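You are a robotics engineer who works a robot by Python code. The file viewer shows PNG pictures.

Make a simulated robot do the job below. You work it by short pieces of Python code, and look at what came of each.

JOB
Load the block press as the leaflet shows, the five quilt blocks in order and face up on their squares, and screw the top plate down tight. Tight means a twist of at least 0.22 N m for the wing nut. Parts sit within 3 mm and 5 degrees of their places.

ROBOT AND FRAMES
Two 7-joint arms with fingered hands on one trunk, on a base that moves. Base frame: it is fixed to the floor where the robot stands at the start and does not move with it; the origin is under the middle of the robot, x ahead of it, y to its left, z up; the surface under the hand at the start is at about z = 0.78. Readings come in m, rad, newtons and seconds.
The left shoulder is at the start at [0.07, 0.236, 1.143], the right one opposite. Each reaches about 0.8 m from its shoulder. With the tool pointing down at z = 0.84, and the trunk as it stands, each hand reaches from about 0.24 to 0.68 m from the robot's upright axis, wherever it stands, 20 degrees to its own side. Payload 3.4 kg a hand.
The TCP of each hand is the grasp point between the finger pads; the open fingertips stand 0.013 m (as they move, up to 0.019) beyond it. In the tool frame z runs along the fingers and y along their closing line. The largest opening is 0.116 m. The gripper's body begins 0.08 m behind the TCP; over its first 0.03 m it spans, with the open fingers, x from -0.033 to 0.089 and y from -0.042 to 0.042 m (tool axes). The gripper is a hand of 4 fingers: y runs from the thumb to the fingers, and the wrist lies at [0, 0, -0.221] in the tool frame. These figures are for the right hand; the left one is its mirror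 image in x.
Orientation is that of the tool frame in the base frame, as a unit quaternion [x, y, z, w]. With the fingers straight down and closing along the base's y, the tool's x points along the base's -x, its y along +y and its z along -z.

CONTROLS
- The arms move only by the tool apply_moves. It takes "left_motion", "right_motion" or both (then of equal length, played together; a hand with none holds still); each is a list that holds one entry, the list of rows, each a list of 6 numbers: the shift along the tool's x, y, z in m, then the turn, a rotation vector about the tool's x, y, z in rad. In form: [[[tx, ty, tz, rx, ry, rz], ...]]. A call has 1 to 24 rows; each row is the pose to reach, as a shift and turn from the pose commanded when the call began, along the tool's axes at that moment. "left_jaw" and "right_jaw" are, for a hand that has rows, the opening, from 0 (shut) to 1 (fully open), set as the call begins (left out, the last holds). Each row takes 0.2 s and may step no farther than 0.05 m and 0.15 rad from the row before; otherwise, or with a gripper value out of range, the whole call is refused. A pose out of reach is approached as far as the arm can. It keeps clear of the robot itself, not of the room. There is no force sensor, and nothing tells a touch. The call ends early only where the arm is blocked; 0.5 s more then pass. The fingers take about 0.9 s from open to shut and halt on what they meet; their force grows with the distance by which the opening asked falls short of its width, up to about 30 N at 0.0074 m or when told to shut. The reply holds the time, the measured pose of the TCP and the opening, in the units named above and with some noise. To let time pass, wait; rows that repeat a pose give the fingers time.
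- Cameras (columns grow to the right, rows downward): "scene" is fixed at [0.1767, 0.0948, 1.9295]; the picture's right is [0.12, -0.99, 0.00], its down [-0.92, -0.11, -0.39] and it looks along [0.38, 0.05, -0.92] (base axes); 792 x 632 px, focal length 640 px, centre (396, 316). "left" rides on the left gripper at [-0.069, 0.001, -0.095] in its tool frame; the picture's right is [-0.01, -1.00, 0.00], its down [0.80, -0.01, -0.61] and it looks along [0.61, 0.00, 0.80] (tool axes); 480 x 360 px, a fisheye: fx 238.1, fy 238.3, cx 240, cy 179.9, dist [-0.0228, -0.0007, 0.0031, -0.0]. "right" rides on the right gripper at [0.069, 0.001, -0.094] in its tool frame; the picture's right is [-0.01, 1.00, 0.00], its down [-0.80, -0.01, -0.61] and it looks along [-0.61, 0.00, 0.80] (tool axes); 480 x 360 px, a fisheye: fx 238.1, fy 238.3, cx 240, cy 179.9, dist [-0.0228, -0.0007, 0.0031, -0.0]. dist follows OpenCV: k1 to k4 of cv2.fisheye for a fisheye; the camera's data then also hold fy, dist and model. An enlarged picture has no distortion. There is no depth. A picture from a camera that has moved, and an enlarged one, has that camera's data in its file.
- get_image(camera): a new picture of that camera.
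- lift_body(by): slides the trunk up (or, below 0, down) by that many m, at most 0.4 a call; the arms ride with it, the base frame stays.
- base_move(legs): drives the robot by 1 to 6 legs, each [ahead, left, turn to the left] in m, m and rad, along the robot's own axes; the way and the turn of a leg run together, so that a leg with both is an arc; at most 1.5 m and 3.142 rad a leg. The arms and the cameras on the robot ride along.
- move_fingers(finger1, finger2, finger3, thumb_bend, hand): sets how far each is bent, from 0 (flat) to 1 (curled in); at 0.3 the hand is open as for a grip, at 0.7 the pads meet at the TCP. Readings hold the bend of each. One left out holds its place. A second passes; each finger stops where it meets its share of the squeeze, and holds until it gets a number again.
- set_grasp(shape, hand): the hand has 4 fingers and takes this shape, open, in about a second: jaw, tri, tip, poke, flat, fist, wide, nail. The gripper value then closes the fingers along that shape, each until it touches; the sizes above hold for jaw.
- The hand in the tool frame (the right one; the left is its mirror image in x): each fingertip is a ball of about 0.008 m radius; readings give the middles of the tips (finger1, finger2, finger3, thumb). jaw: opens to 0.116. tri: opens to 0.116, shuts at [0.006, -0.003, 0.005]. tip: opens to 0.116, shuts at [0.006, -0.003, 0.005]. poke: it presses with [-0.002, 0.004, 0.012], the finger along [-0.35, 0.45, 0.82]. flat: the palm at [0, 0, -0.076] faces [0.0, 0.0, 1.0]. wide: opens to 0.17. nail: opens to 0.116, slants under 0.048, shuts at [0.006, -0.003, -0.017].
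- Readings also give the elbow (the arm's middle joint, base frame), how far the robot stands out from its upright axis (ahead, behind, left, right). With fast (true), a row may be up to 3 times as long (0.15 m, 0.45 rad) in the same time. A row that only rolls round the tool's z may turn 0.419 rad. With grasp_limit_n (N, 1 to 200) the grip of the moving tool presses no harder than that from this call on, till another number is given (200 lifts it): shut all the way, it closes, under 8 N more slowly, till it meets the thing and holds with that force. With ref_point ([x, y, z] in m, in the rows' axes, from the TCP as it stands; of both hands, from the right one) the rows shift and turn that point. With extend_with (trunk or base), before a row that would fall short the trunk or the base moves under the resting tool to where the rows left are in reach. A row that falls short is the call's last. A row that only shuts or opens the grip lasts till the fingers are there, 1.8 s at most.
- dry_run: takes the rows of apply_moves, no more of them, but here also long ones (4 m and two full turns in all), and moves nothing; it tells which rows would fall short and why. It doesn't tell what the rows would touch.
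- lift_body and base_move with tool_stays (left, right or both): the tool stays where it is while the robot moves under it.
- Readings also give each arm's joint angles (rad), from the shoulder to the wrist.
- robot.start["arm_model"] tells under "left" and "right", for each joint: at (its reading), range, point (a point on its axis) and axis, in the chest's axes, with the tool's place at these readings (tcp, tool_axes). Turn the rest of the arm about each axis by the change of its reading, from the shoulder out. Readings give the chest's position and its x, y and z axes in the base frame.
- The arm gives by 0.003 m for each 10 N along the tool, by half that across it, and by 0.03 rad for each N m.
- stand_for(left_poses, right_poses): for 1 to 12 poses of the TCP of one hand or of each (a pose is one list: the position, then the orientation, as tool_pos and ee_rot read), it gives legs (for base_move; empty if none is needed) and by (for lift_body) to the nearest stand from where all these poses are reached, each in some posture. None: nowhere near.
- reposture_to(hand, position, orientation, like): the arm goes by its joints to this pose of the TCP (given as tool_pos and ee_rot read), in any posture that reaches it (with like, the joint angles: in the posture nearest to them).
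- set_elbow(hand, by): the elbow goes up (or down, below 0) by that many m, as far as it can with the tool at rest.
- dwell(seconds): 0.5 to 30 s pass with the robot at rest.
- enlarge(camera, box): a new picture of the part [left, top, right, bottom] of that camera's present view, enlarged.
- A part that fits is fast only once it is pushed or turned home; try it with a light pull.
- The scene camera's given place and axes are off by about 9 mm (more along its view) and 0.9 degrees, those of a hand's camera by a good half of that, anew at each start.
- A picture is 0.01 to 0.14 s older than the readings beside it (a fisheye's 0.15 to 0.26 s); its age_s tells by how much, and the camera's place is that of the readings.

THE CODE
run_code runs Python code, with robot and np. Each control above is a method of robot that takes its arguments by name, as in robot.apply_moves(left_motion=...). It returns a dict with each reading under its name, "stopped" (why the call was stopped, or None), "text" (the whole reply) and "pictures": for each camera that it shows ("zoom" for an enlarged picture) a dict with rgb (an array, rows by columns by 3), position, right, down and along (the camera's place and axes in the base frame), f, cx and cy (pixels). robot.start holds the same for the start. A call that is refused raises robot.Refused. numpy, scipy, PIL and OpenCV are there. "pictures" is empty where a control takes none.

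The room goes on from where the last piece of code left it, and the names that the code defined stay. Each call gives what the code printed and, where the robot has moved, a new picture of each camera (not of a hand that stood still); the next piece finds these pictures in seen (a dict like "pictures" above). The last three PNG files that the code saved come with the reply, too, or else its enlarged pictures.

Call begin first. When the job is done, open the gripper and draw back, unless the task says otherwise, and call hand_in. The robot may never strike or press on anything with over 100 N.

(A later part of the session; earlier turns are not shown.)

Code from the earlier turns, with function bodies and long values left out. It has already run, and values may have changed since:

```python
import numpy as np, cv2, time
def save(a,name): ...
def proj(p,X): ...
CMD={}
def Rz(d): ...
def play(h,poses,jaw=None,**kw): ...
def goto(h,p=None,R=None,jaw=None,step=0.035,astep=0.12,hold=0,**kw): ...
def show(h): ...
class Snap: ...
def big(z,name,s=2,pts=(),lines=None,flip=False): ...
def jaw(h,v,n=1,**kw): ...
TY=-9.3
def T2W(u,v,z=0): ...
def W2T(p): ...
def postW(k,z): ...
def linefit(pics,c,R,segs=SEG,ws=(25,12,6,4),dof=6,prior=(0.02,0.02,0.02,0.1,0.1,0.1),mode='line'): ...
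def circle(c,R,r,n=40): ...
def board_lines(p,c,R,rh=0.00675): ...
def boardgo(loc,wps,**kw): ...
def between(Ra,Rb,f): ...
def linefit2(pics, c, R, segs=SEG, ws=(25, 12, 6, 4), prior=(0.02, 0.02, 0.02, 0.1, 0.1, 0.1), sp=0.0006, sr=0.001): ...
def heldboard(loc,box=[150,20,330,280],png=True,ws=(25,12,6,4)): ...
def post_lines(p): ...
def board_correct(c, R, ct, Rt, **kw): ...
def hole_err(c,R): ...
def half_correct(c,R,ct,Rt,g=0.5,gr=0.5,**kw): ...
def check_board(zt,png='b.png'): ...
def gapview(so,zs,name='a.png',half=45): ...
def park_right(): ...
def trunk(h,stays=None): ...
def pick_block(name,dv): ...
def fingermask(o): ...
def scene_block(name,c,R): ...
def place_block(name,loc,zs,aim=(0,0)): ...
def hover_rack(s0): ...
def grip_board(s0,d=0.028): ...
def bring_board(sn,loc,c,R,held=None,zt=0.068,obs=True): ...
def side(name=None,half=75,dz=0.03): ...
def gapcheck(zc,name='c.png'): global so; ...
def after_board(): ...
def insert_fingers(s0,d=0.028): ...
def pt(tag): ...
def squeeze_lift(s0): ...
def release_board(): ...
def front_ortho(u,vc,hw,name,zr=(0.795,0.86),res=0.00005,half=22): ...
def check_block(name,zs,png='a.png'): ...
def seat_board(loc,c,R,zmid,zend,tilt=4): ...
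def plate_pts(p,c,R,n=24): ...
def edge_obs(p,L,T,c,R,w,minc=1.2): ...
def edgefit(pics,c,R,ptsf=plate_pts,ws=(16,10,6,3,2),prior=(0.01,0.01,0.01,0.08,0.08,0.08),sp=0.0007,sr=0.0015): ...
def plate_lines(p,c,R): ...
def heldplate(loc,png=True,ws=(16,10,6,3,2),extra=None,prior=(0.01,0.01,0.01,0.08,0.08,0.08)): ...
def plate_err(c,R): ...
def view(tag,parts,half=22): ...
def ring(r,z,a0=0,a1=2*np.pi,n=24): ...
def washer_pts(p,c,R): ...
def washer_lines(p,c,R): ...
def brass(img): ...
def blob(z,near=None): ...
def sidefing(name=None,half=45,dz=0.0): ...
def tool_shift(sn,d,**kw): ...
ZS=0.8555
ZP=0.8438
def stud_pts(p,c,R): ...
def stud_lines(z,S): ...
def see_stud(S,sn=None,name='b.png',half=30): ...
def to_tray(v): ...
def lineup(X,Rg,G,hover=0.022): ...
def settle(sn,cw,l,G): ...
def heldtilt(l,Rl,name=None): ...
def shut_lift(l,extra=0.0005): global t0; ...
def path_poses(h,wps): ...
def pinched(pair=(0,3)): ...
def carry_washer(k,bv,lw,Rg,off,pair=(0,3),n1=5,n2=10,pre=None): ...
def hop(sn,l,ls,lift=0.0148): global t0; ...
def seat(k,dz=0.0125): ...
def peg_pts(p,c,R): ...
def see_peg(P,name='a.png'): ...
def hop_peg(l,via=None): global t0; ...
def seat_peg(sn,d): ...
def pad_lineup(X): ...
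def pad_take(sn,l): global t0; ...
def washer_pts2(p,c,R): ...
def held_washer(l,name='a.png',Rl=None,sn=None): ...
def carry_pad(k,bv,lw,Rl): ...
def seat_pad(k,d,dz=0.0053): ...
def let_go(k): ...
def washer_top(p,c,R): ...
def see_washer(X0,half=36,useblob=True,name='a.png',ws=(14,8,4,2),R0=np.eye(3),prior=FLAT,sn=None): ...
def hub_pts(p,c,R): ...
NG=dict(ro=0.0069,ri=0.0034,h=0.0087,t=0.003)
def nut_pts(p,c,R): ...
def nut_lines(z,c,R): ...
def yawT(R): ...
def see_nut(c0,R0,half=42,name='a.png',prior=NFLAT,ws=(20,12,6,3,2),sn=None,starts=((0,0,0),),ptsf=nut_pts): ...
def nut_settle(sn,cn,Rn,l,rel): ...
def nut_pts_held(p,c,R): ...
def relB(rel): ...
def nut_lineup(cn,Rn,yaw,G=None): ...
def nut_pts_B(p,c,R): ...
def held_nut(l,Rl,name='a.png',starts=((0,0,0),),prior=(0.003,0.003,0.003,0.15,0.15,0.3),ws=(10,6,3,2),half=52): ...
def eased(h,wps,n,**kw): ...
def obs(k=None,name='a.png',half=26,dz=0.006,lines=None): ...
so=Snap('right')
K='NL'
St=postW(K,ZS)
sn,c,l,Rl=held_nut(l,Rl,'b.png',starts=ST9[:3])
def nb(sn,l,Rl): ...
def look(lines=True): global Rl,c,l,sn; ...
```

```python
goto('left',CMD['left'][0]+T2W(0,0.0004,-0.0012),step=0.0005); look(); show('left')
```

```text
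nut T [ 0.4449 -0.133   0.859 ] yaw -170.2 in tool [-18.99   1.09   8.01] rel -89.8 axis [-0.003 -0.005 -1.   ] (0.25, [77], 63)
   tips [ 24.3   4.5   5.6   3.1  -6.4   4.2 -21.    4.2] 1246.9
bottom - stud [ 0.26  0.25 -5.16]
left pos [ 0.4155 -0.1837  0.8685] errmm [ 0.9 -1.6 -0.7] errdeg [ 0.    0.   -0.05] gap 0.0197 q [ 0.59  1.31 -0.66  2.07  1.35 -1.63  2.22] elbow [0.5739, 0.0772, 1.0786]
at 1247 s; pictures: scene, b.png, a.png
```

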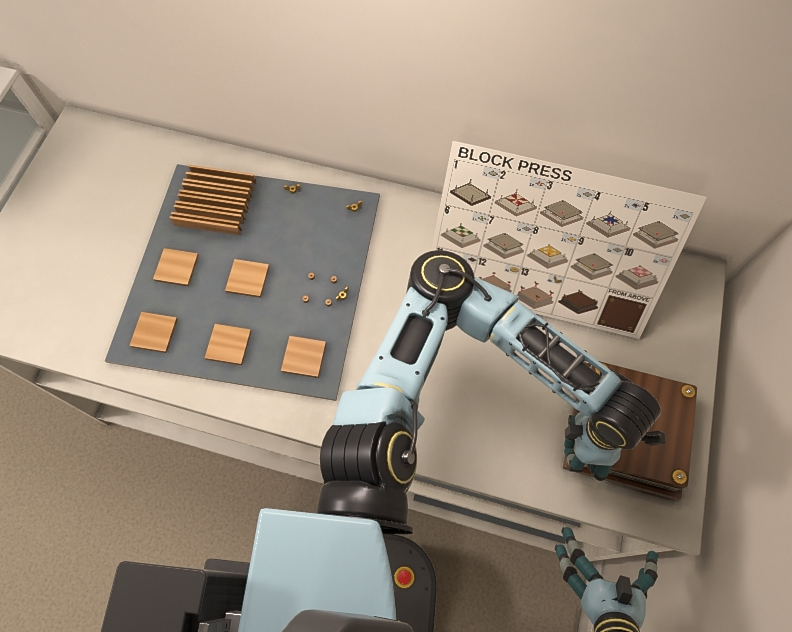

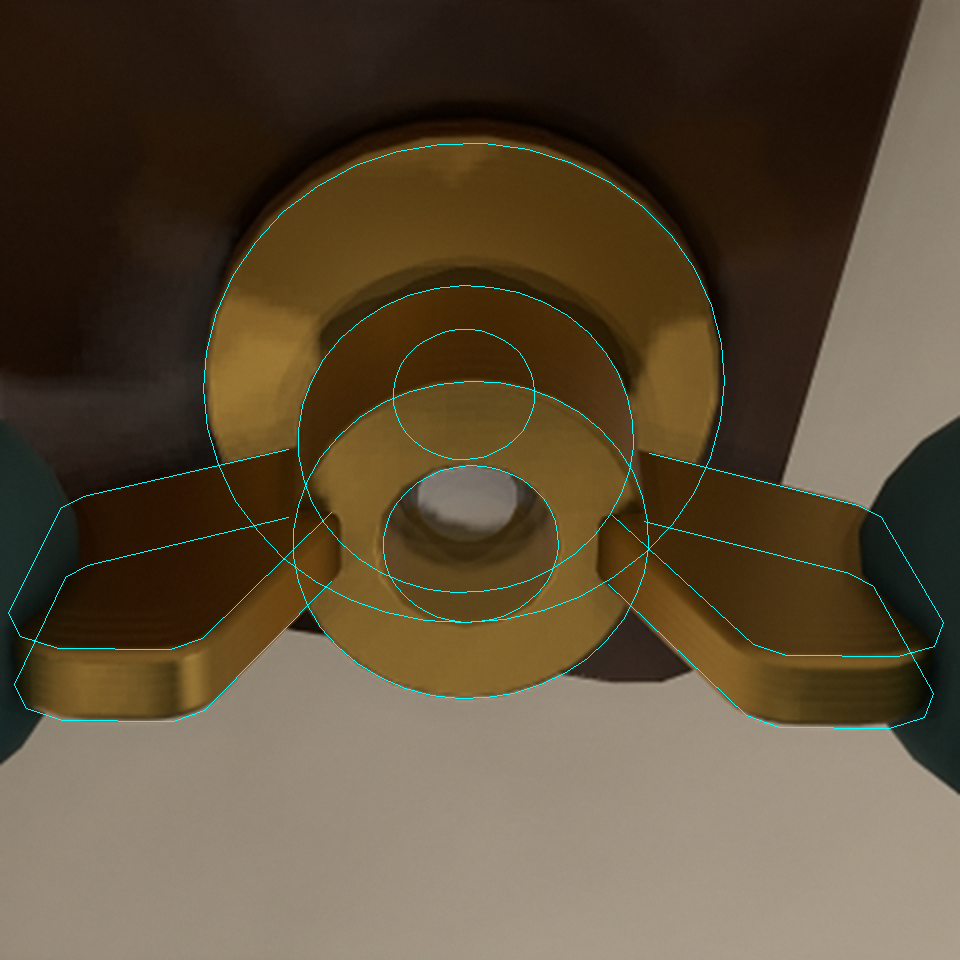

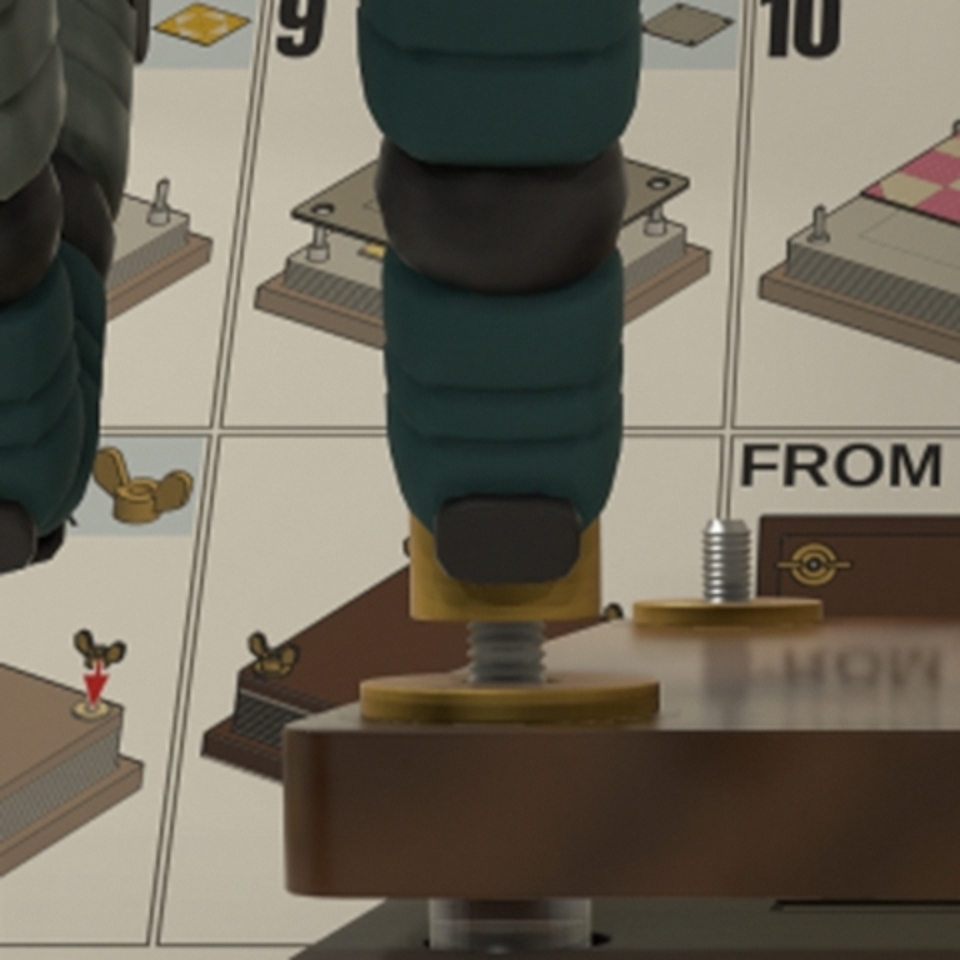

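```python
goto('left',CMD['left'][0]+T2W(0,0,-0.0008),step=0.0004); look(); show('left')
```

```text
nut T [ 0.4449 -0.133   0.8588] yaw -170.3 in tool [-18.99   1.22   7.96] rel -89.6 axis [-0.002 -0.005 -1.   ] (0.29, [77], 65)
   tips [ 24.3   4.5   5.6   3.1  -6.4   4.2 -21.    4.2] 1247.9
bottom - stud [ 0.29  0.21 -5.38]
left pos [ 0.4154 -0.1837  0.8682] errmm [ 0.8 -1.6 -0.2] errdeg [-0.16 -0.   -0.05] gap 0.0198 q [ 0.59  1.31 -0.66  2.07  1.35 -1.63  2.23] elbow [0.5713, 0.0788, 1.0794]
at 1248 s; pictures: scene, b.png, a.png
```

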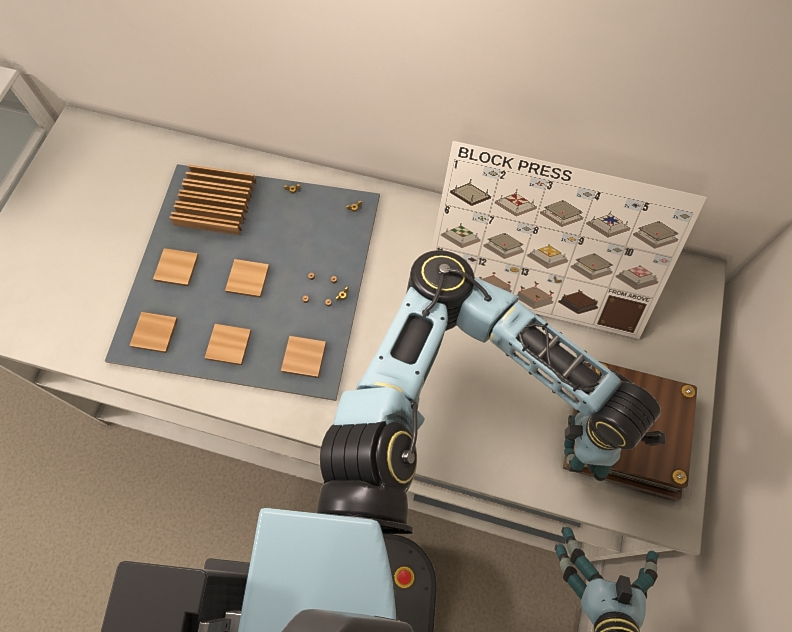

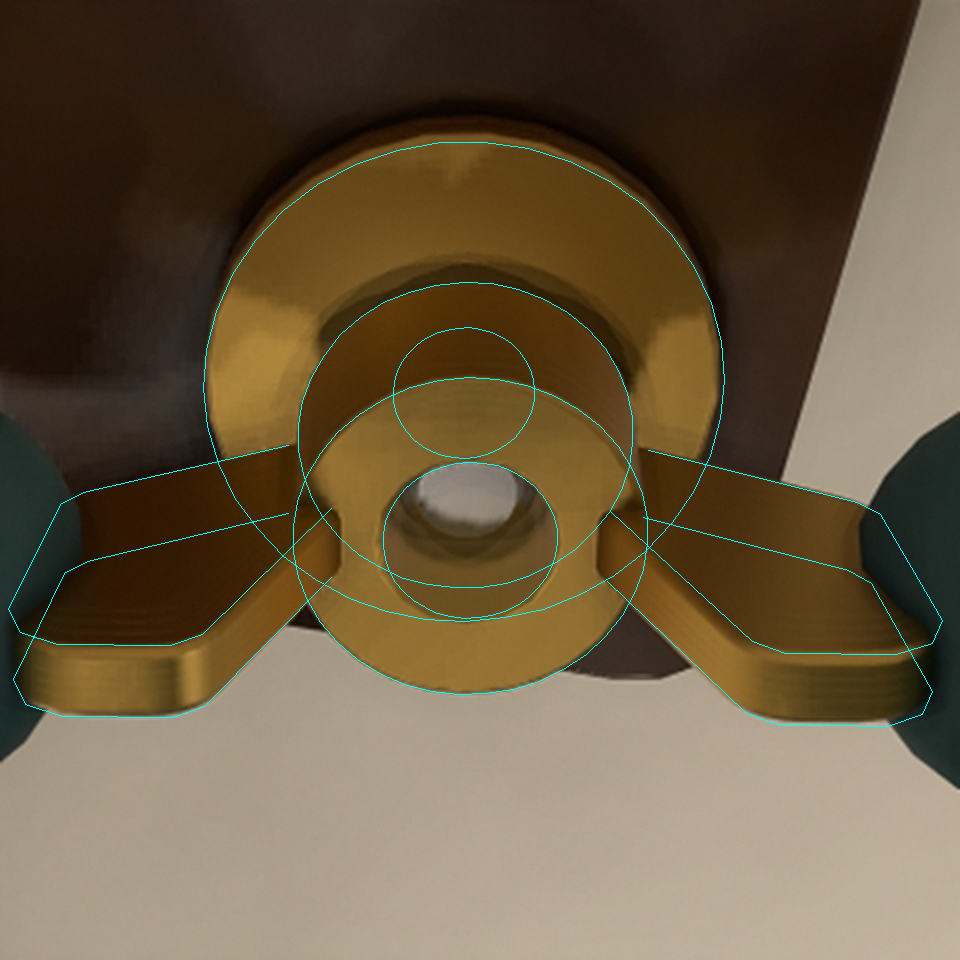

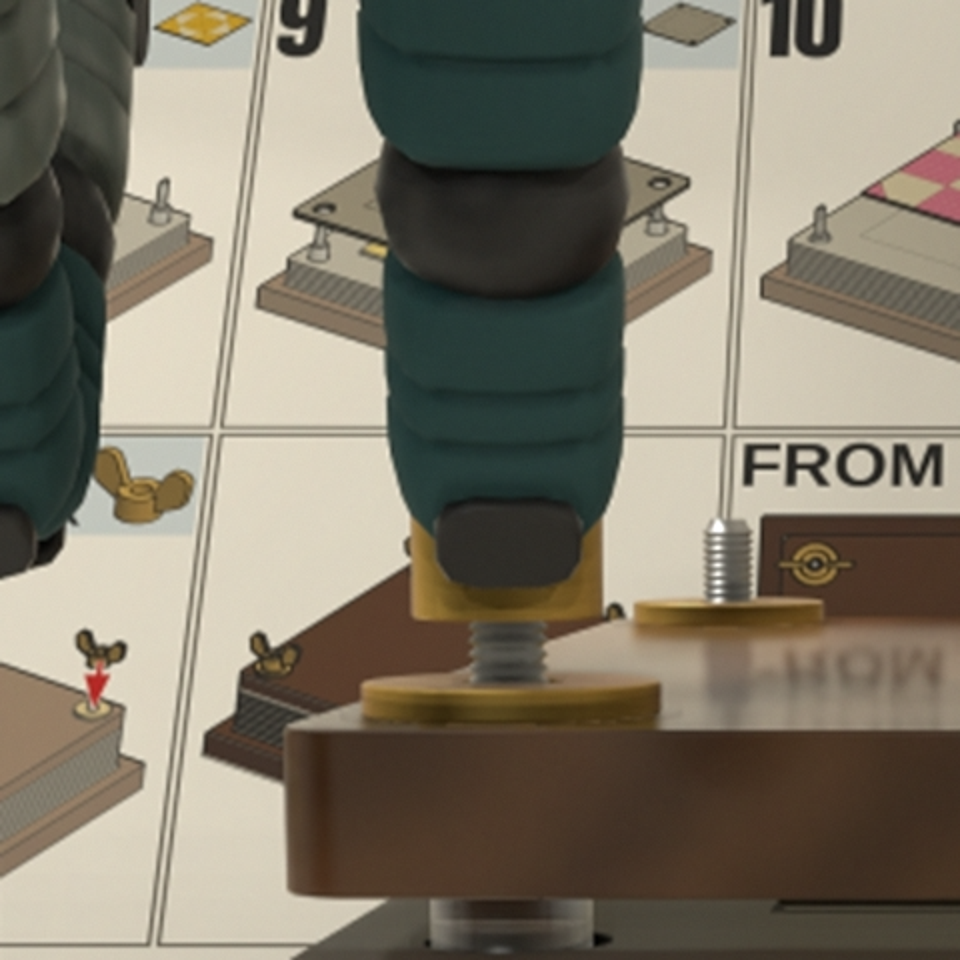

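```python
code='''
def orbit(deg,ax,dz=0.0,dxy=(0,0,0),astep=0.12,**kw):
    # turn clockwise seen from above by deg about the vertical through the tool point ax
    p0,R0=CMD['left']; A=p0+R0@np.array([ax[0],ax[1],0]); n=max(1,int(np.ceil(abs(np.radians(deg))/astep))); o=[]
    for i in range(1,n+1):
        f=i/n; D=Rz(-deg*f); o.append((A+D@(p0-A)+f*(np.array(dxy,float)+[0,0,dz]),D@R0))
    return play('left',o,**kw)
def hyaw(): return (yawT(CMD['left'][1])+180)%360
'''
open('/workdir/runs/start0/lib10.py','a').write(code); exec(code)
orbit(60,l,dz=-0.0002,astep=0.08); print(hyaw()); look(); show('left')
```

```text
220.0
nut T [ 0.4436 -0.1337  0.8584] yaw 132.3 in tool [-18.84   1.18   7.59] rel 87.7 axis [ 0.003 -0.    -1.   ] (0.32, [76], 68)
   tips [ 24.3   4.5   5.6   3.1  -6.4   4.2 -21.    4.2] 1251.7
bottom - stud [-1.05 -0.5  -5.77]
left pos [ 0.4316 -0.1927  0.8653] errmm [-0.1 -2.4 -2.9] errdeg [ 0.25 -0.05  0.15] gap 0.0199 q [ 0.62  1.32 -0.67  2.01  1.36 -1.62  1.12] elbow [0.5755, 0.0753, 1.0837]
at 1252 s; pictures: scene, left, b.png, a.png
```

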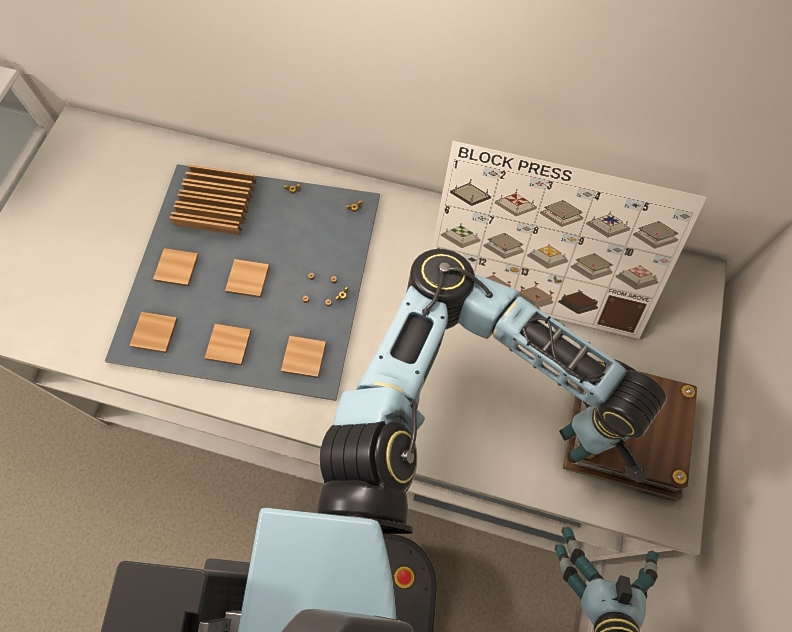

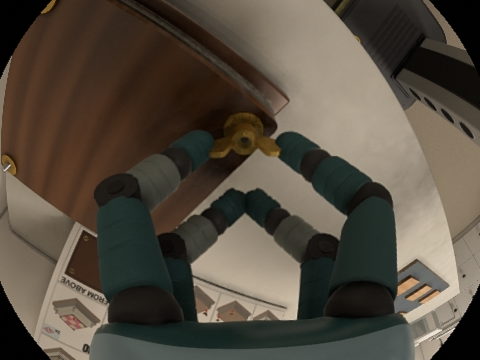

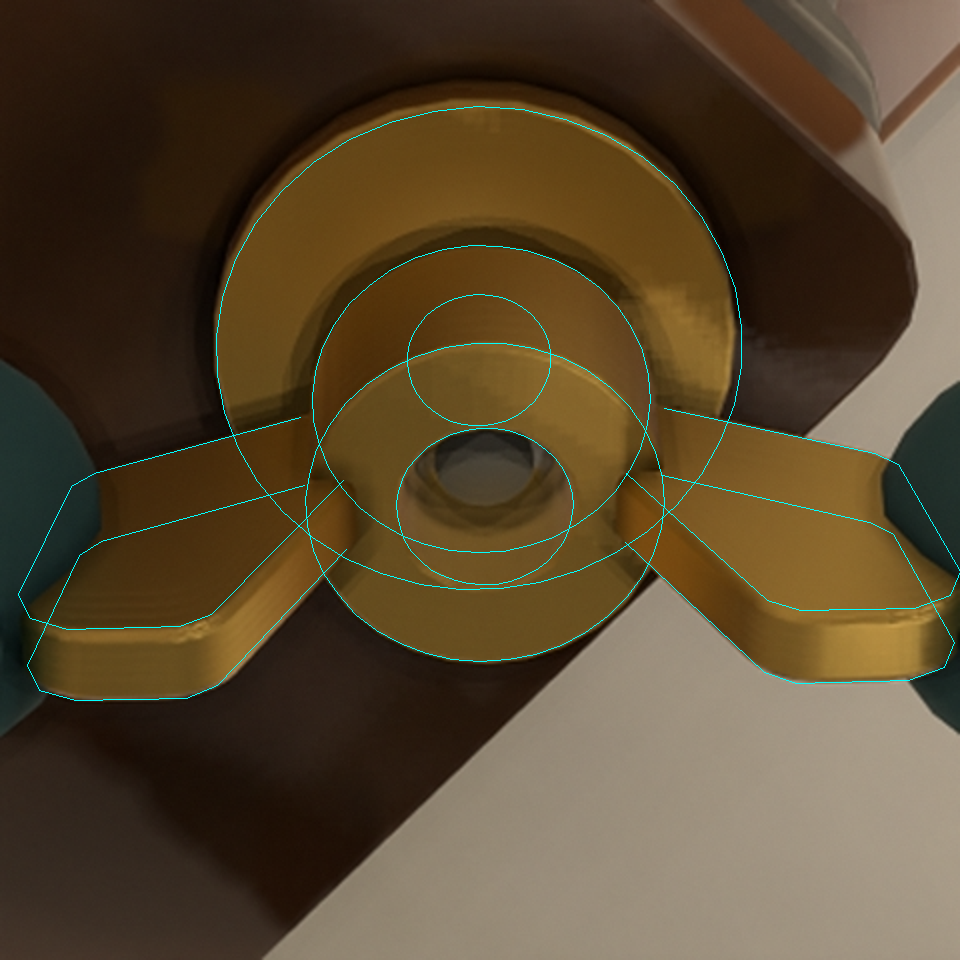

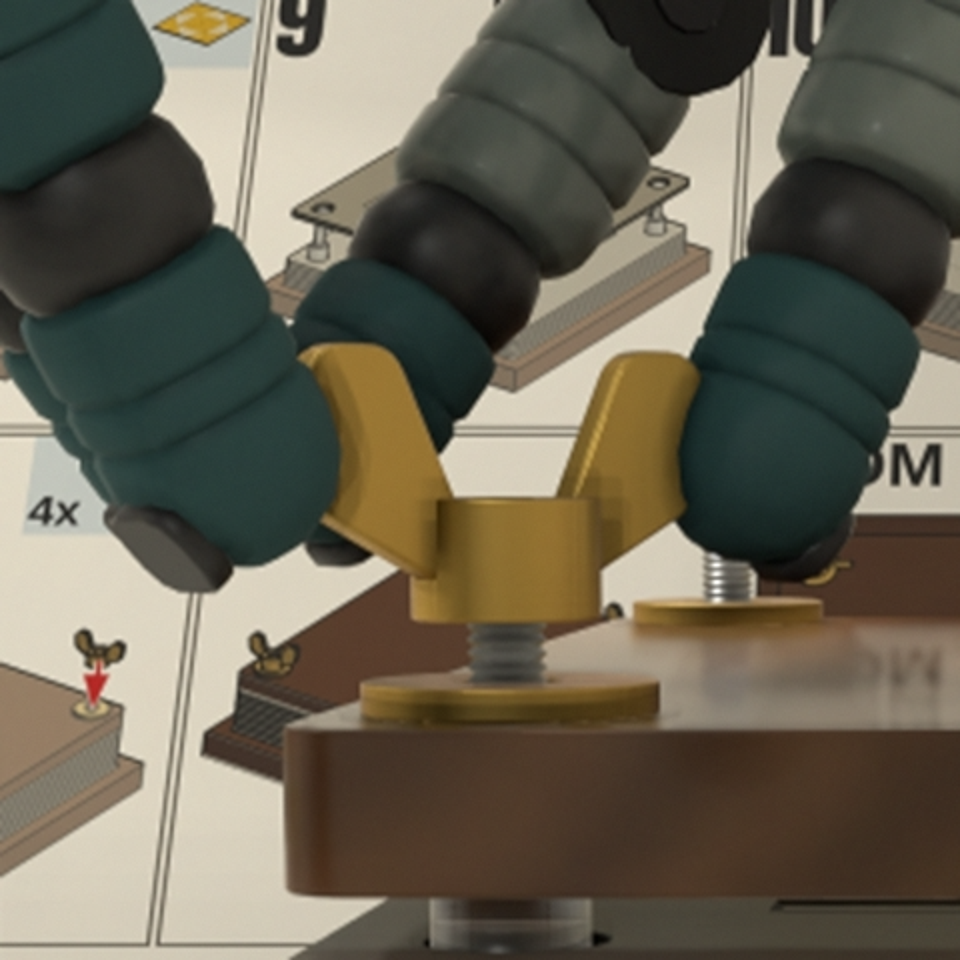

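```python
orbit(90,l,dz=-0.0001,astep=0.09); sn,c,l,Rl=held_nut(l,Rl,None,starts=[(0,0,0),(0,0,5)])
rel=relB(np.degrees(np.arctan2(Rl[1,0],Rl[0,0])))
if abs(rel)<10:
    orbit(90,l,dz=-0.0001,astep=0.09)
print(hyaw()); look(); show('left')
```

```text
nut T [ 0.4441 -0.1328  0.8589] yaw 36.5 in tool [-19.22   0.56   7.64] rel -86.5 axis [-0.003  0.003 -1.   ] (0.2, [60], 51)
   tips [ 14.1   2.7   5.5   6.6  -6.3   5.8 -13.    3.4] 1256.3
40.00000000000003
nut T [ 0.4453 -0.132   0.8591] yaw -47.1 in tool [-18.74   0.44   8.37] rel 87.3 axis [-0.014  0.006 -1.   ] (0.2, [38], 26)
   tips [ 7.5  1.1  5.7  6.9 -5.6  6.7 -9.6  2.8] 1260.9
bottom - stud [ 0.62  1.06 -5.11]
left pos [ 0.4014 -0.2118  0.8681] errmm [ 1.2 -1.2  0.1] errdeg [ 0.34 -0.38  0.15] gap 0.0021 q [ 0.8   1.2  -0.84  1.97  1.33 -1.68 -1.95] elbow [0.5599, 0.0465, 1.0655]
at 1261 s; pictures: scene, left, b.png, a.png
```

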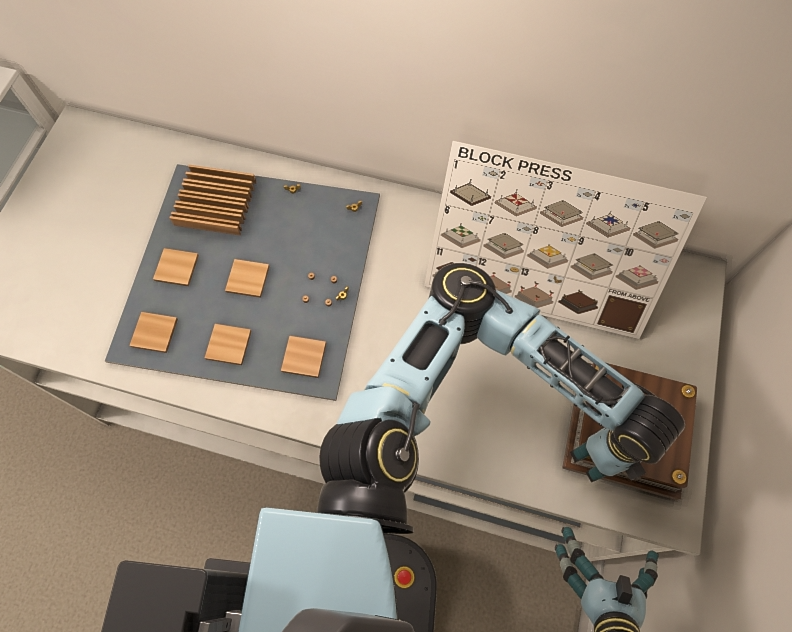

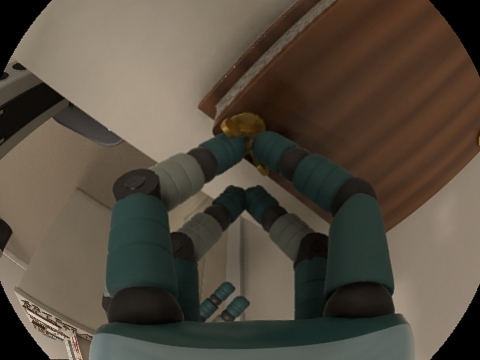

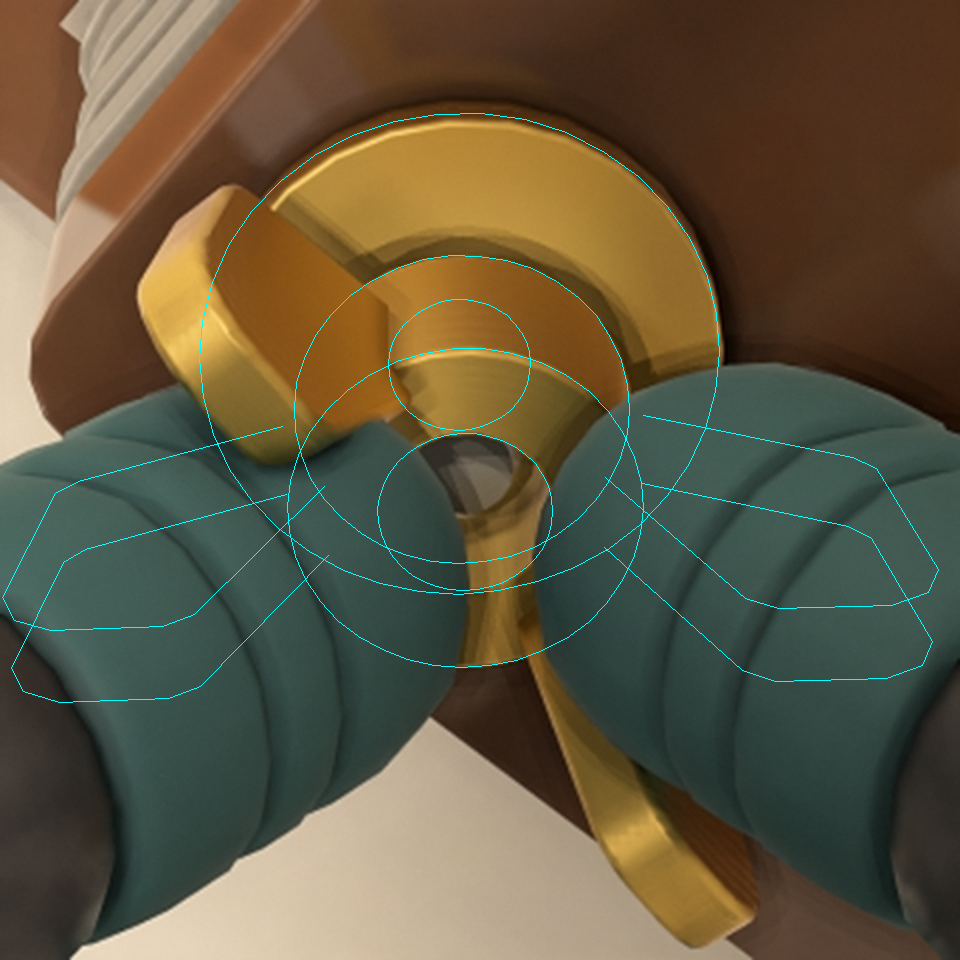

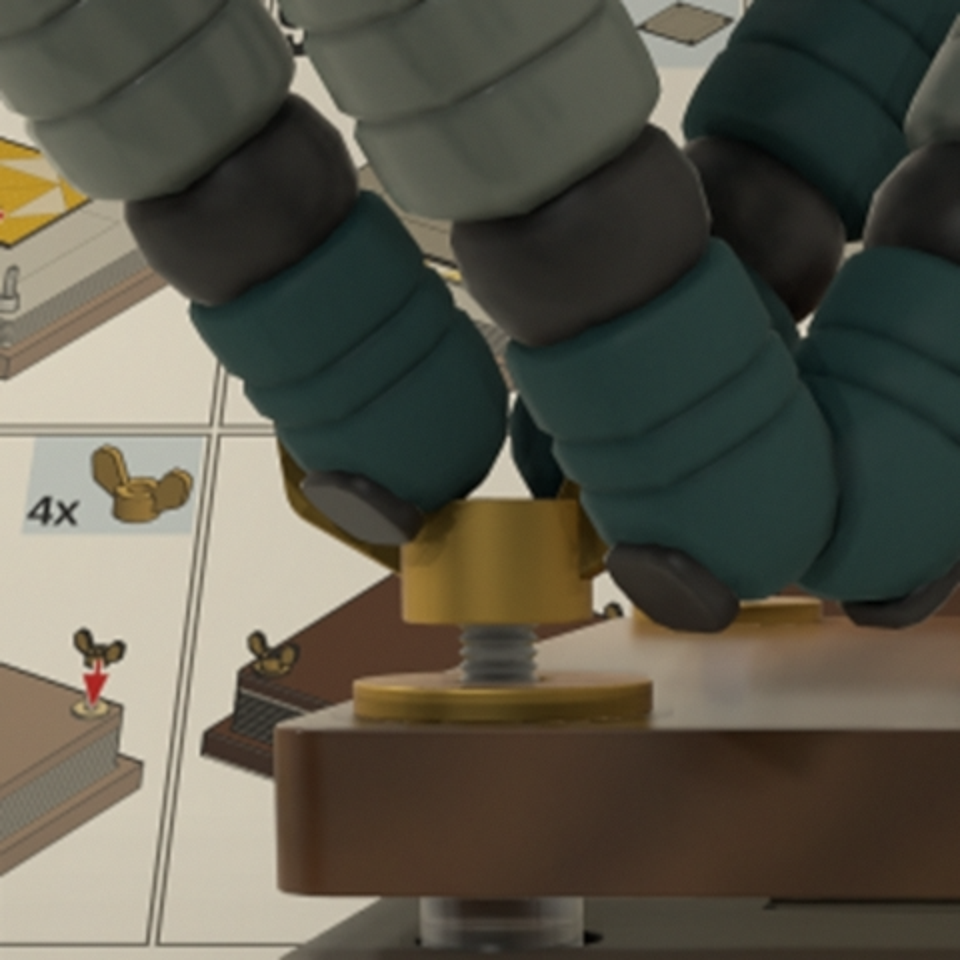

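```python
code='''
NON=(0.004,0.004,0.0007,0.002,0.002,0.3)
def nut_on(zt,w0=None,name='a.png',c0=None,half=46,sn=None):
    c0=np.r_[(postW(K,0)+POFF[K])[:2],zt] if c0 is None else c0
    st=[(0,0,a) for a in range(0,180,15)] if w0 is None else [(0,0,0),(0,0,8),(0,0,-8),(0.0012,0,0),(-0.0012,0,0),(0,0.0012,0),(0,-0.0012,0)]
    sn,c,R,l,rel=see_nut(c0,Rz(TY+(w0 or 0)),half=half,name=name,prior=NON,ws=(16,10,6,3,2),starts=st,sn=sn)
    return sn,c,yawT(R)%180,l
POFF={k:np.zeros(3) for k in('NL','NR','FL','FR')}
def obs_gap(name=None):
    # side view rectified on the upright plane through the stud: 0.05 mm per px
    X=postW(K,ZP)+POFF[K]; z=so.at(X+[0,0,0.011],22); d=X-so.F['position']; d[2]=0; d/=np.linalg.norm(d); e=np.array([d[1],-d[0],0])
    A,B=np.meshgrid((np.arange(800)-399.5)*5e-5,0.029-(np.arange(700)+.5)*5e-5); uv=proj(z,X+A.reshape(-1,1)*e+B.reshape(-1,1)*[0,0,1.]).reshape(700,800,2)
    o=cv2.remap(z['rgb'],(uv[...,0]-.5).astype(np.float32),(uv[...,1]-.5).astype(np.float32),cv2.INTER_CUBIC)
    o=np.clip((o/255.)**0.8*255,0,255).astype(np.uint8)
    for k in range(0,700,20): o[k,:12 if k%100 else 30]=(255,0,0)
    if name: save(o,name)
    return o
'''
open('/workdir/runs/start0/lib10.py','a').write(code); exec(code)
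jaw('left',0.36,1,grasp_limit_n=200)
sn,c,w,l=nut_on(0.859); print(w,hyaw()); o=obs_gap('b.png')
```

```text
nut T [ 0.4439 -0.1325  0.8593] yaw 78.7 in tool [-19.02  -0.1    8.  ] rel -38.5 axis [-0.006  0.003 -1.   ] (0.28, [84], 76)
78.71033953692337 40.00000000000003
at 1262 s; pictures: scene, left, a.png, b.png
```

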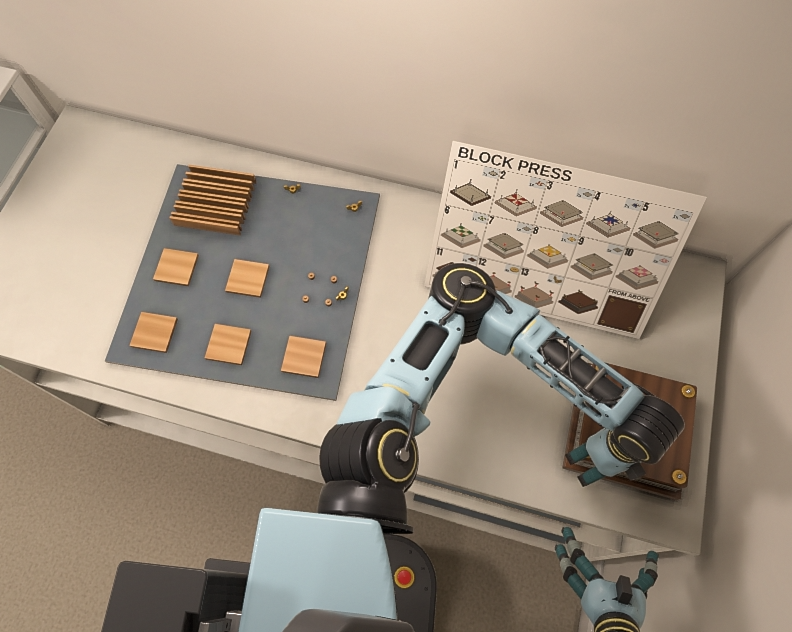

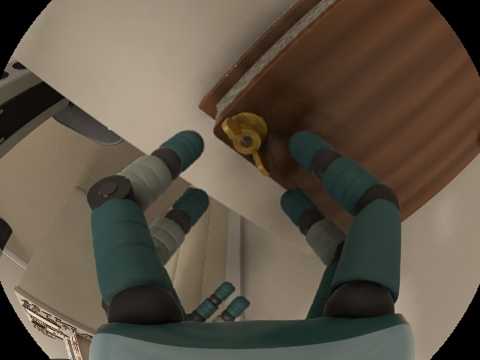

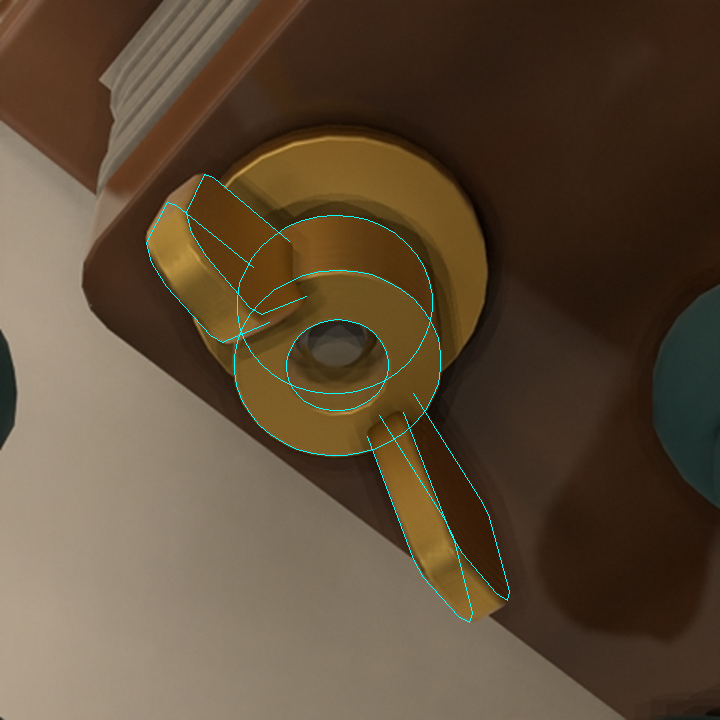

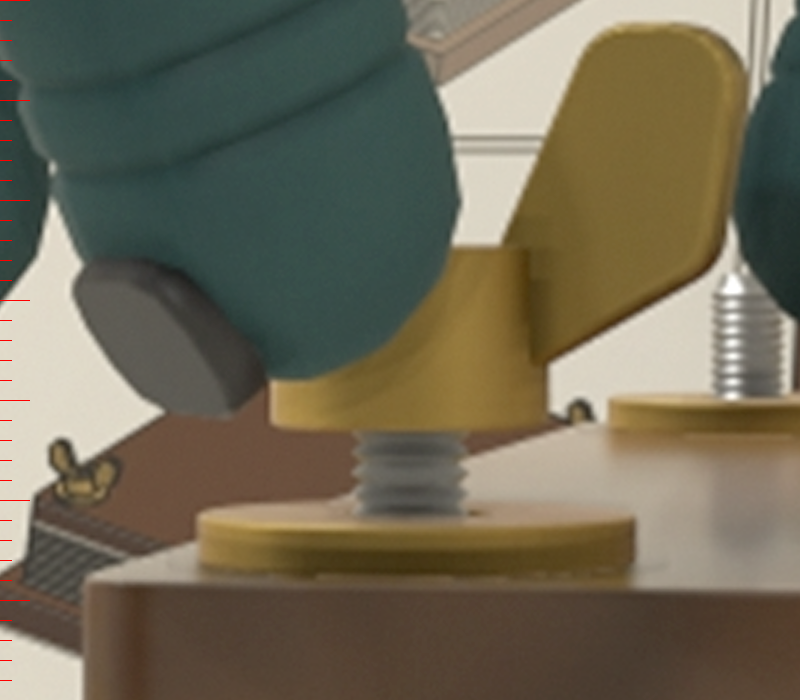

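```python
code='''
GC=np.array([-0.019,0,0.0083]); JC=0.105; JO=0.36
def lead(w): return (hyaw()-90-w)%180     # how far the balls are behind the wings
def recentre(sn,l,g=0.8):
    d=sn.Rt@(l-GC)
    if np.abs(d).max()>0.0004: goto('left',CMD['left'][0]+d*g,step=0.003)
def back_to(Y,w,ahead=55):
    # swing back (fingers open) to the start yaw nearest under Y that puts the balls behind the wings
    y0=hyaw(); y0=y0-360 if y0>350 else y0
    y=Y-((Y-90-w-ahead)%180); orbit(-(y-y0),GC,astep=0.147); return y
def stroke(F,name=None,astep=0.13):
    jaw('left',JC,1); orbit(F,GC,dz=-(F-25)/360*0.001,astep=astep)
    sn=Snap('left'); z=sn.at(sn.pt+sn.Rt@GC,46); tp=sn.tips
    if name: save(z['rgb'],name)
    return sn,z
'''
open('/workdir/runs/start0/lib10.py','a').write(code); exec(code)
y=back_to(280,w); sn,c,w,l=nut_on(c[2],w,c0=c,name=None); print(y,lead(w)); recentre(sn,l)
sn,z=stroke(y-75); print((sn.tips*1000).round(1).ravel()); big(z,'a.png',1.5); obs_gap('b.png')
jaw('left',JO,1); sn,c,w,l=nut_on(c[2],(hyaw()-90-31)%180,c0=c,name='c.png'); print(w,lead(w))
```

```text
nut T [ 0.4454 -0.1327  0.8594] yaw 78.7 in tool [-18.62  -0.81   7.28] rel -34.7 axis [ 0.001 -0.005 -1.   ] (0.33, [83], 72)
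223.71033953692336 55.04894177630803
[-19.1  13.7   4.7  19.4  14.2   5.2  18.8 -13.5   5.  -19.5 -14.2   5.2]
nut T [ 0.4443 -0.1319  0.8584] yaw 128.7 in tool [-19.29   0.33   8.15] rel -53.6 axis [-0.003  0.003 -1.   ] (0.29, [93], 80)
128.66405248899105 36.33594751100895
at 1276 s; pictures: scene, left, a.png, b.png, c.png
```

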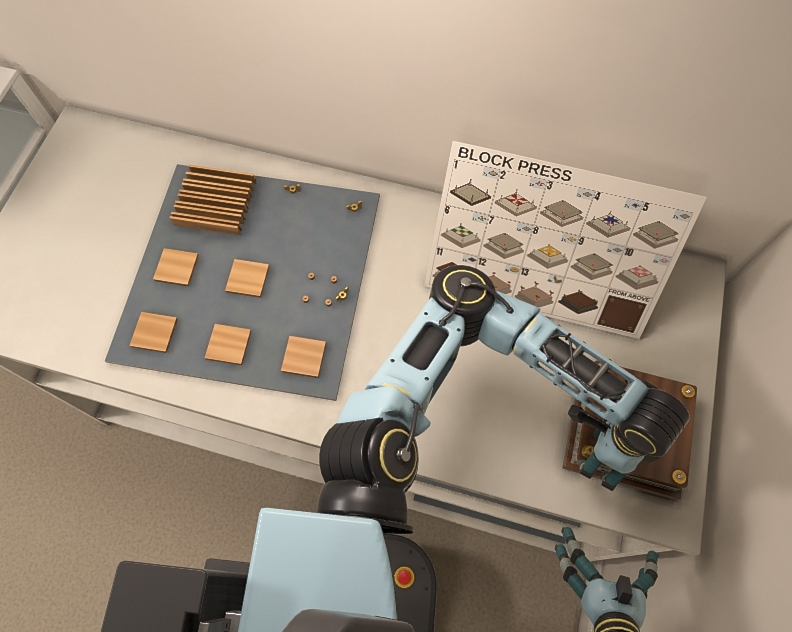

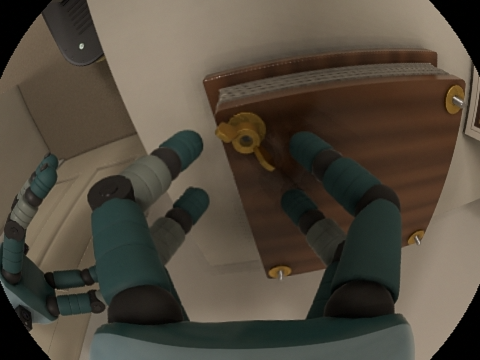

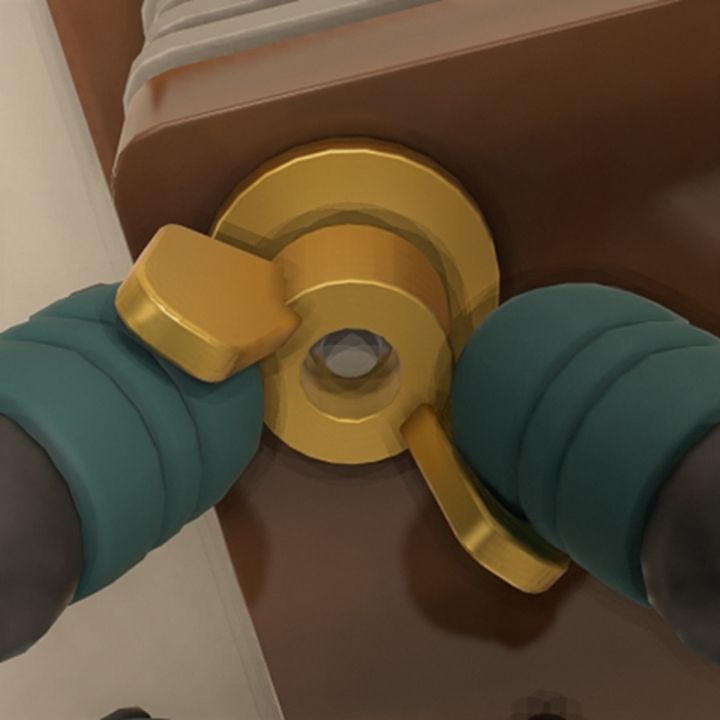

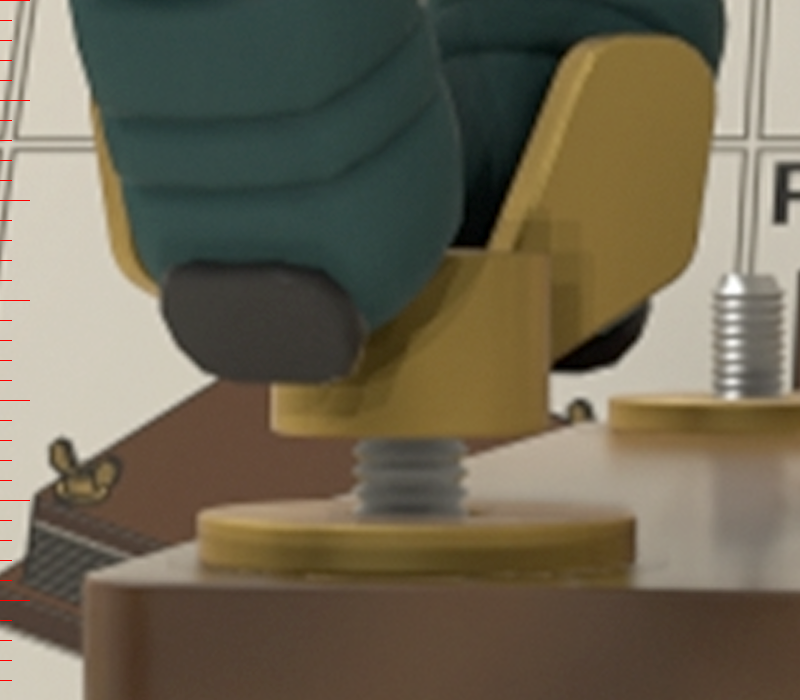

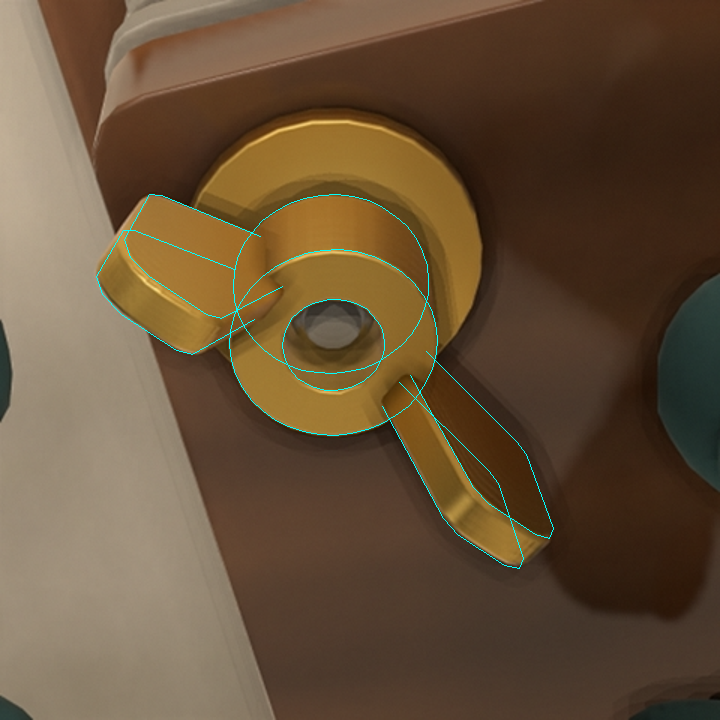

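```python
code='''
def spin(n,Y=280,E=75,pics=True):
    global sn,c,w,l,TURN
    out=[]
    for i in range(n):
        y=back_to(Y,w); sn,c,w1,l=nut_on(c[2],w,c0=c,name=None)
        if abs((w1-w+90)%180-90)>4 or np.abs(l-GC).max()>0.003: print('unexpected',w,w1,l); break
        w=w1; recentre(sn,l); s2,z=stroke(y-E); jaw('left',JO,1)
        sn,c,w1,l=nut_on(c[2],(hyaw()-90-36)%180,c0=c-[0,0,0.0005],name=None); adv=(w-w1-(y-E-19)+90)%180-90+(y-E-19); w=w1; TURN+=adv
        print(' stroke',i,'advance',round(adv,1),'lead',round(lead(w),1),'total',round(TURN)); out.append(obs_gap()[200:640,150:680])
        if lead(w)<32: print('stiff'); break
    if pics and out:
        while len(out)%3: out.append(out[-1]*0)
        save(np.vstack([np.hstack(out[i:i+3]) for i in range(0,len(out),3)]),'a.png')
'''
open('/workdir/runs/start0/lib10.py','a').write(code); exec(code)
TURN=241; spin(6)
```

```text
nut T [ 0.4452 -0.1324  0.8579] yaw 129.0 in tool [-19.79   0.06   7.59] rel -35.5 axis [ 0.004 -0.001 -1.   ] (0.5, [86], 62)
nut T [ 0.4445 -0.132   0.8577] yaw 127.4 in tool [-19.56   0.29   9.62] rel -52.1 axis [-0.002  0.006 -1.   ] (0.27, [94], 81)
 stroke 0 advance 181.6 lead 37.6 total 423
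nut T [ 0.4445 -0.1327  0.8575] yaw 127.5 in tool [-18.81   0.14   8.96] rel -35.1 axis [ 0.005 -0.003 -1.   ] (0.49, [84], 66)
nut T [ 0.4449 -0.133   0.8573] yaw 129.1 in tool [-19.32   0.02   8.69] rel -54.0 axis [-0.003  0.002 -1.   ] (0.21, [94], 80)
 stroke 1 advance 178.3 lead 35.9 total 601
nut T [ 0.4436 -0.1322  0.8574] yaw 129.2 in tool [-18.44  -0.09   9.25] rel -35.3 axis [ 0.001 -0.004 -1.   ] (0.36, [81], 62)
nut T [ 0.4448 -0.1332  0.8572] yaw 117.0 in tool [-19.24  -0.     7.71] rel -41.9 axis [-0.005  0.001 -1.   ] (0.26, [89], 79)
 stroke 2 advance 192.2 lead 48.0 total 793
nut T [ 0.4453 -0.1332  0.857 ] yaw 116.9 in tool [-19.25   0.08   7.21] rel -35.1 axis [-0. -0. -1.] (0.38, [81], 65)
nut T [ 0.4438 -0.1344  0.8571] yaw 128.5 in tool [-18.72   0.3    8.96] rel -53.3 axis [-0.004 -0.003 -1.   ] (0.27, [92], 80)
 stroke 3 advance 168.4 lead 36.5 total 962
nut T [ 0.4435 -0.1337  0.857 ] yaw 128.5 in tool [-19.87  -1.19   8.11] rel -35.2 axis [ 0.005 -0.002 -1.   ] (0.62, [84], 67)
nut T [ 0.4442 -0.1337  0.8566] yaw 136.4 in tool [-19.37  -0.26   8.2 ] rel -61.3 axis [ 0.002  0.001 -1.   ] (0.24, [95], 85)
 stroke 4 advance 172.1 lead 28.6 total 1134
stiff
at 1359 s; pictures: scene, a.png
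```

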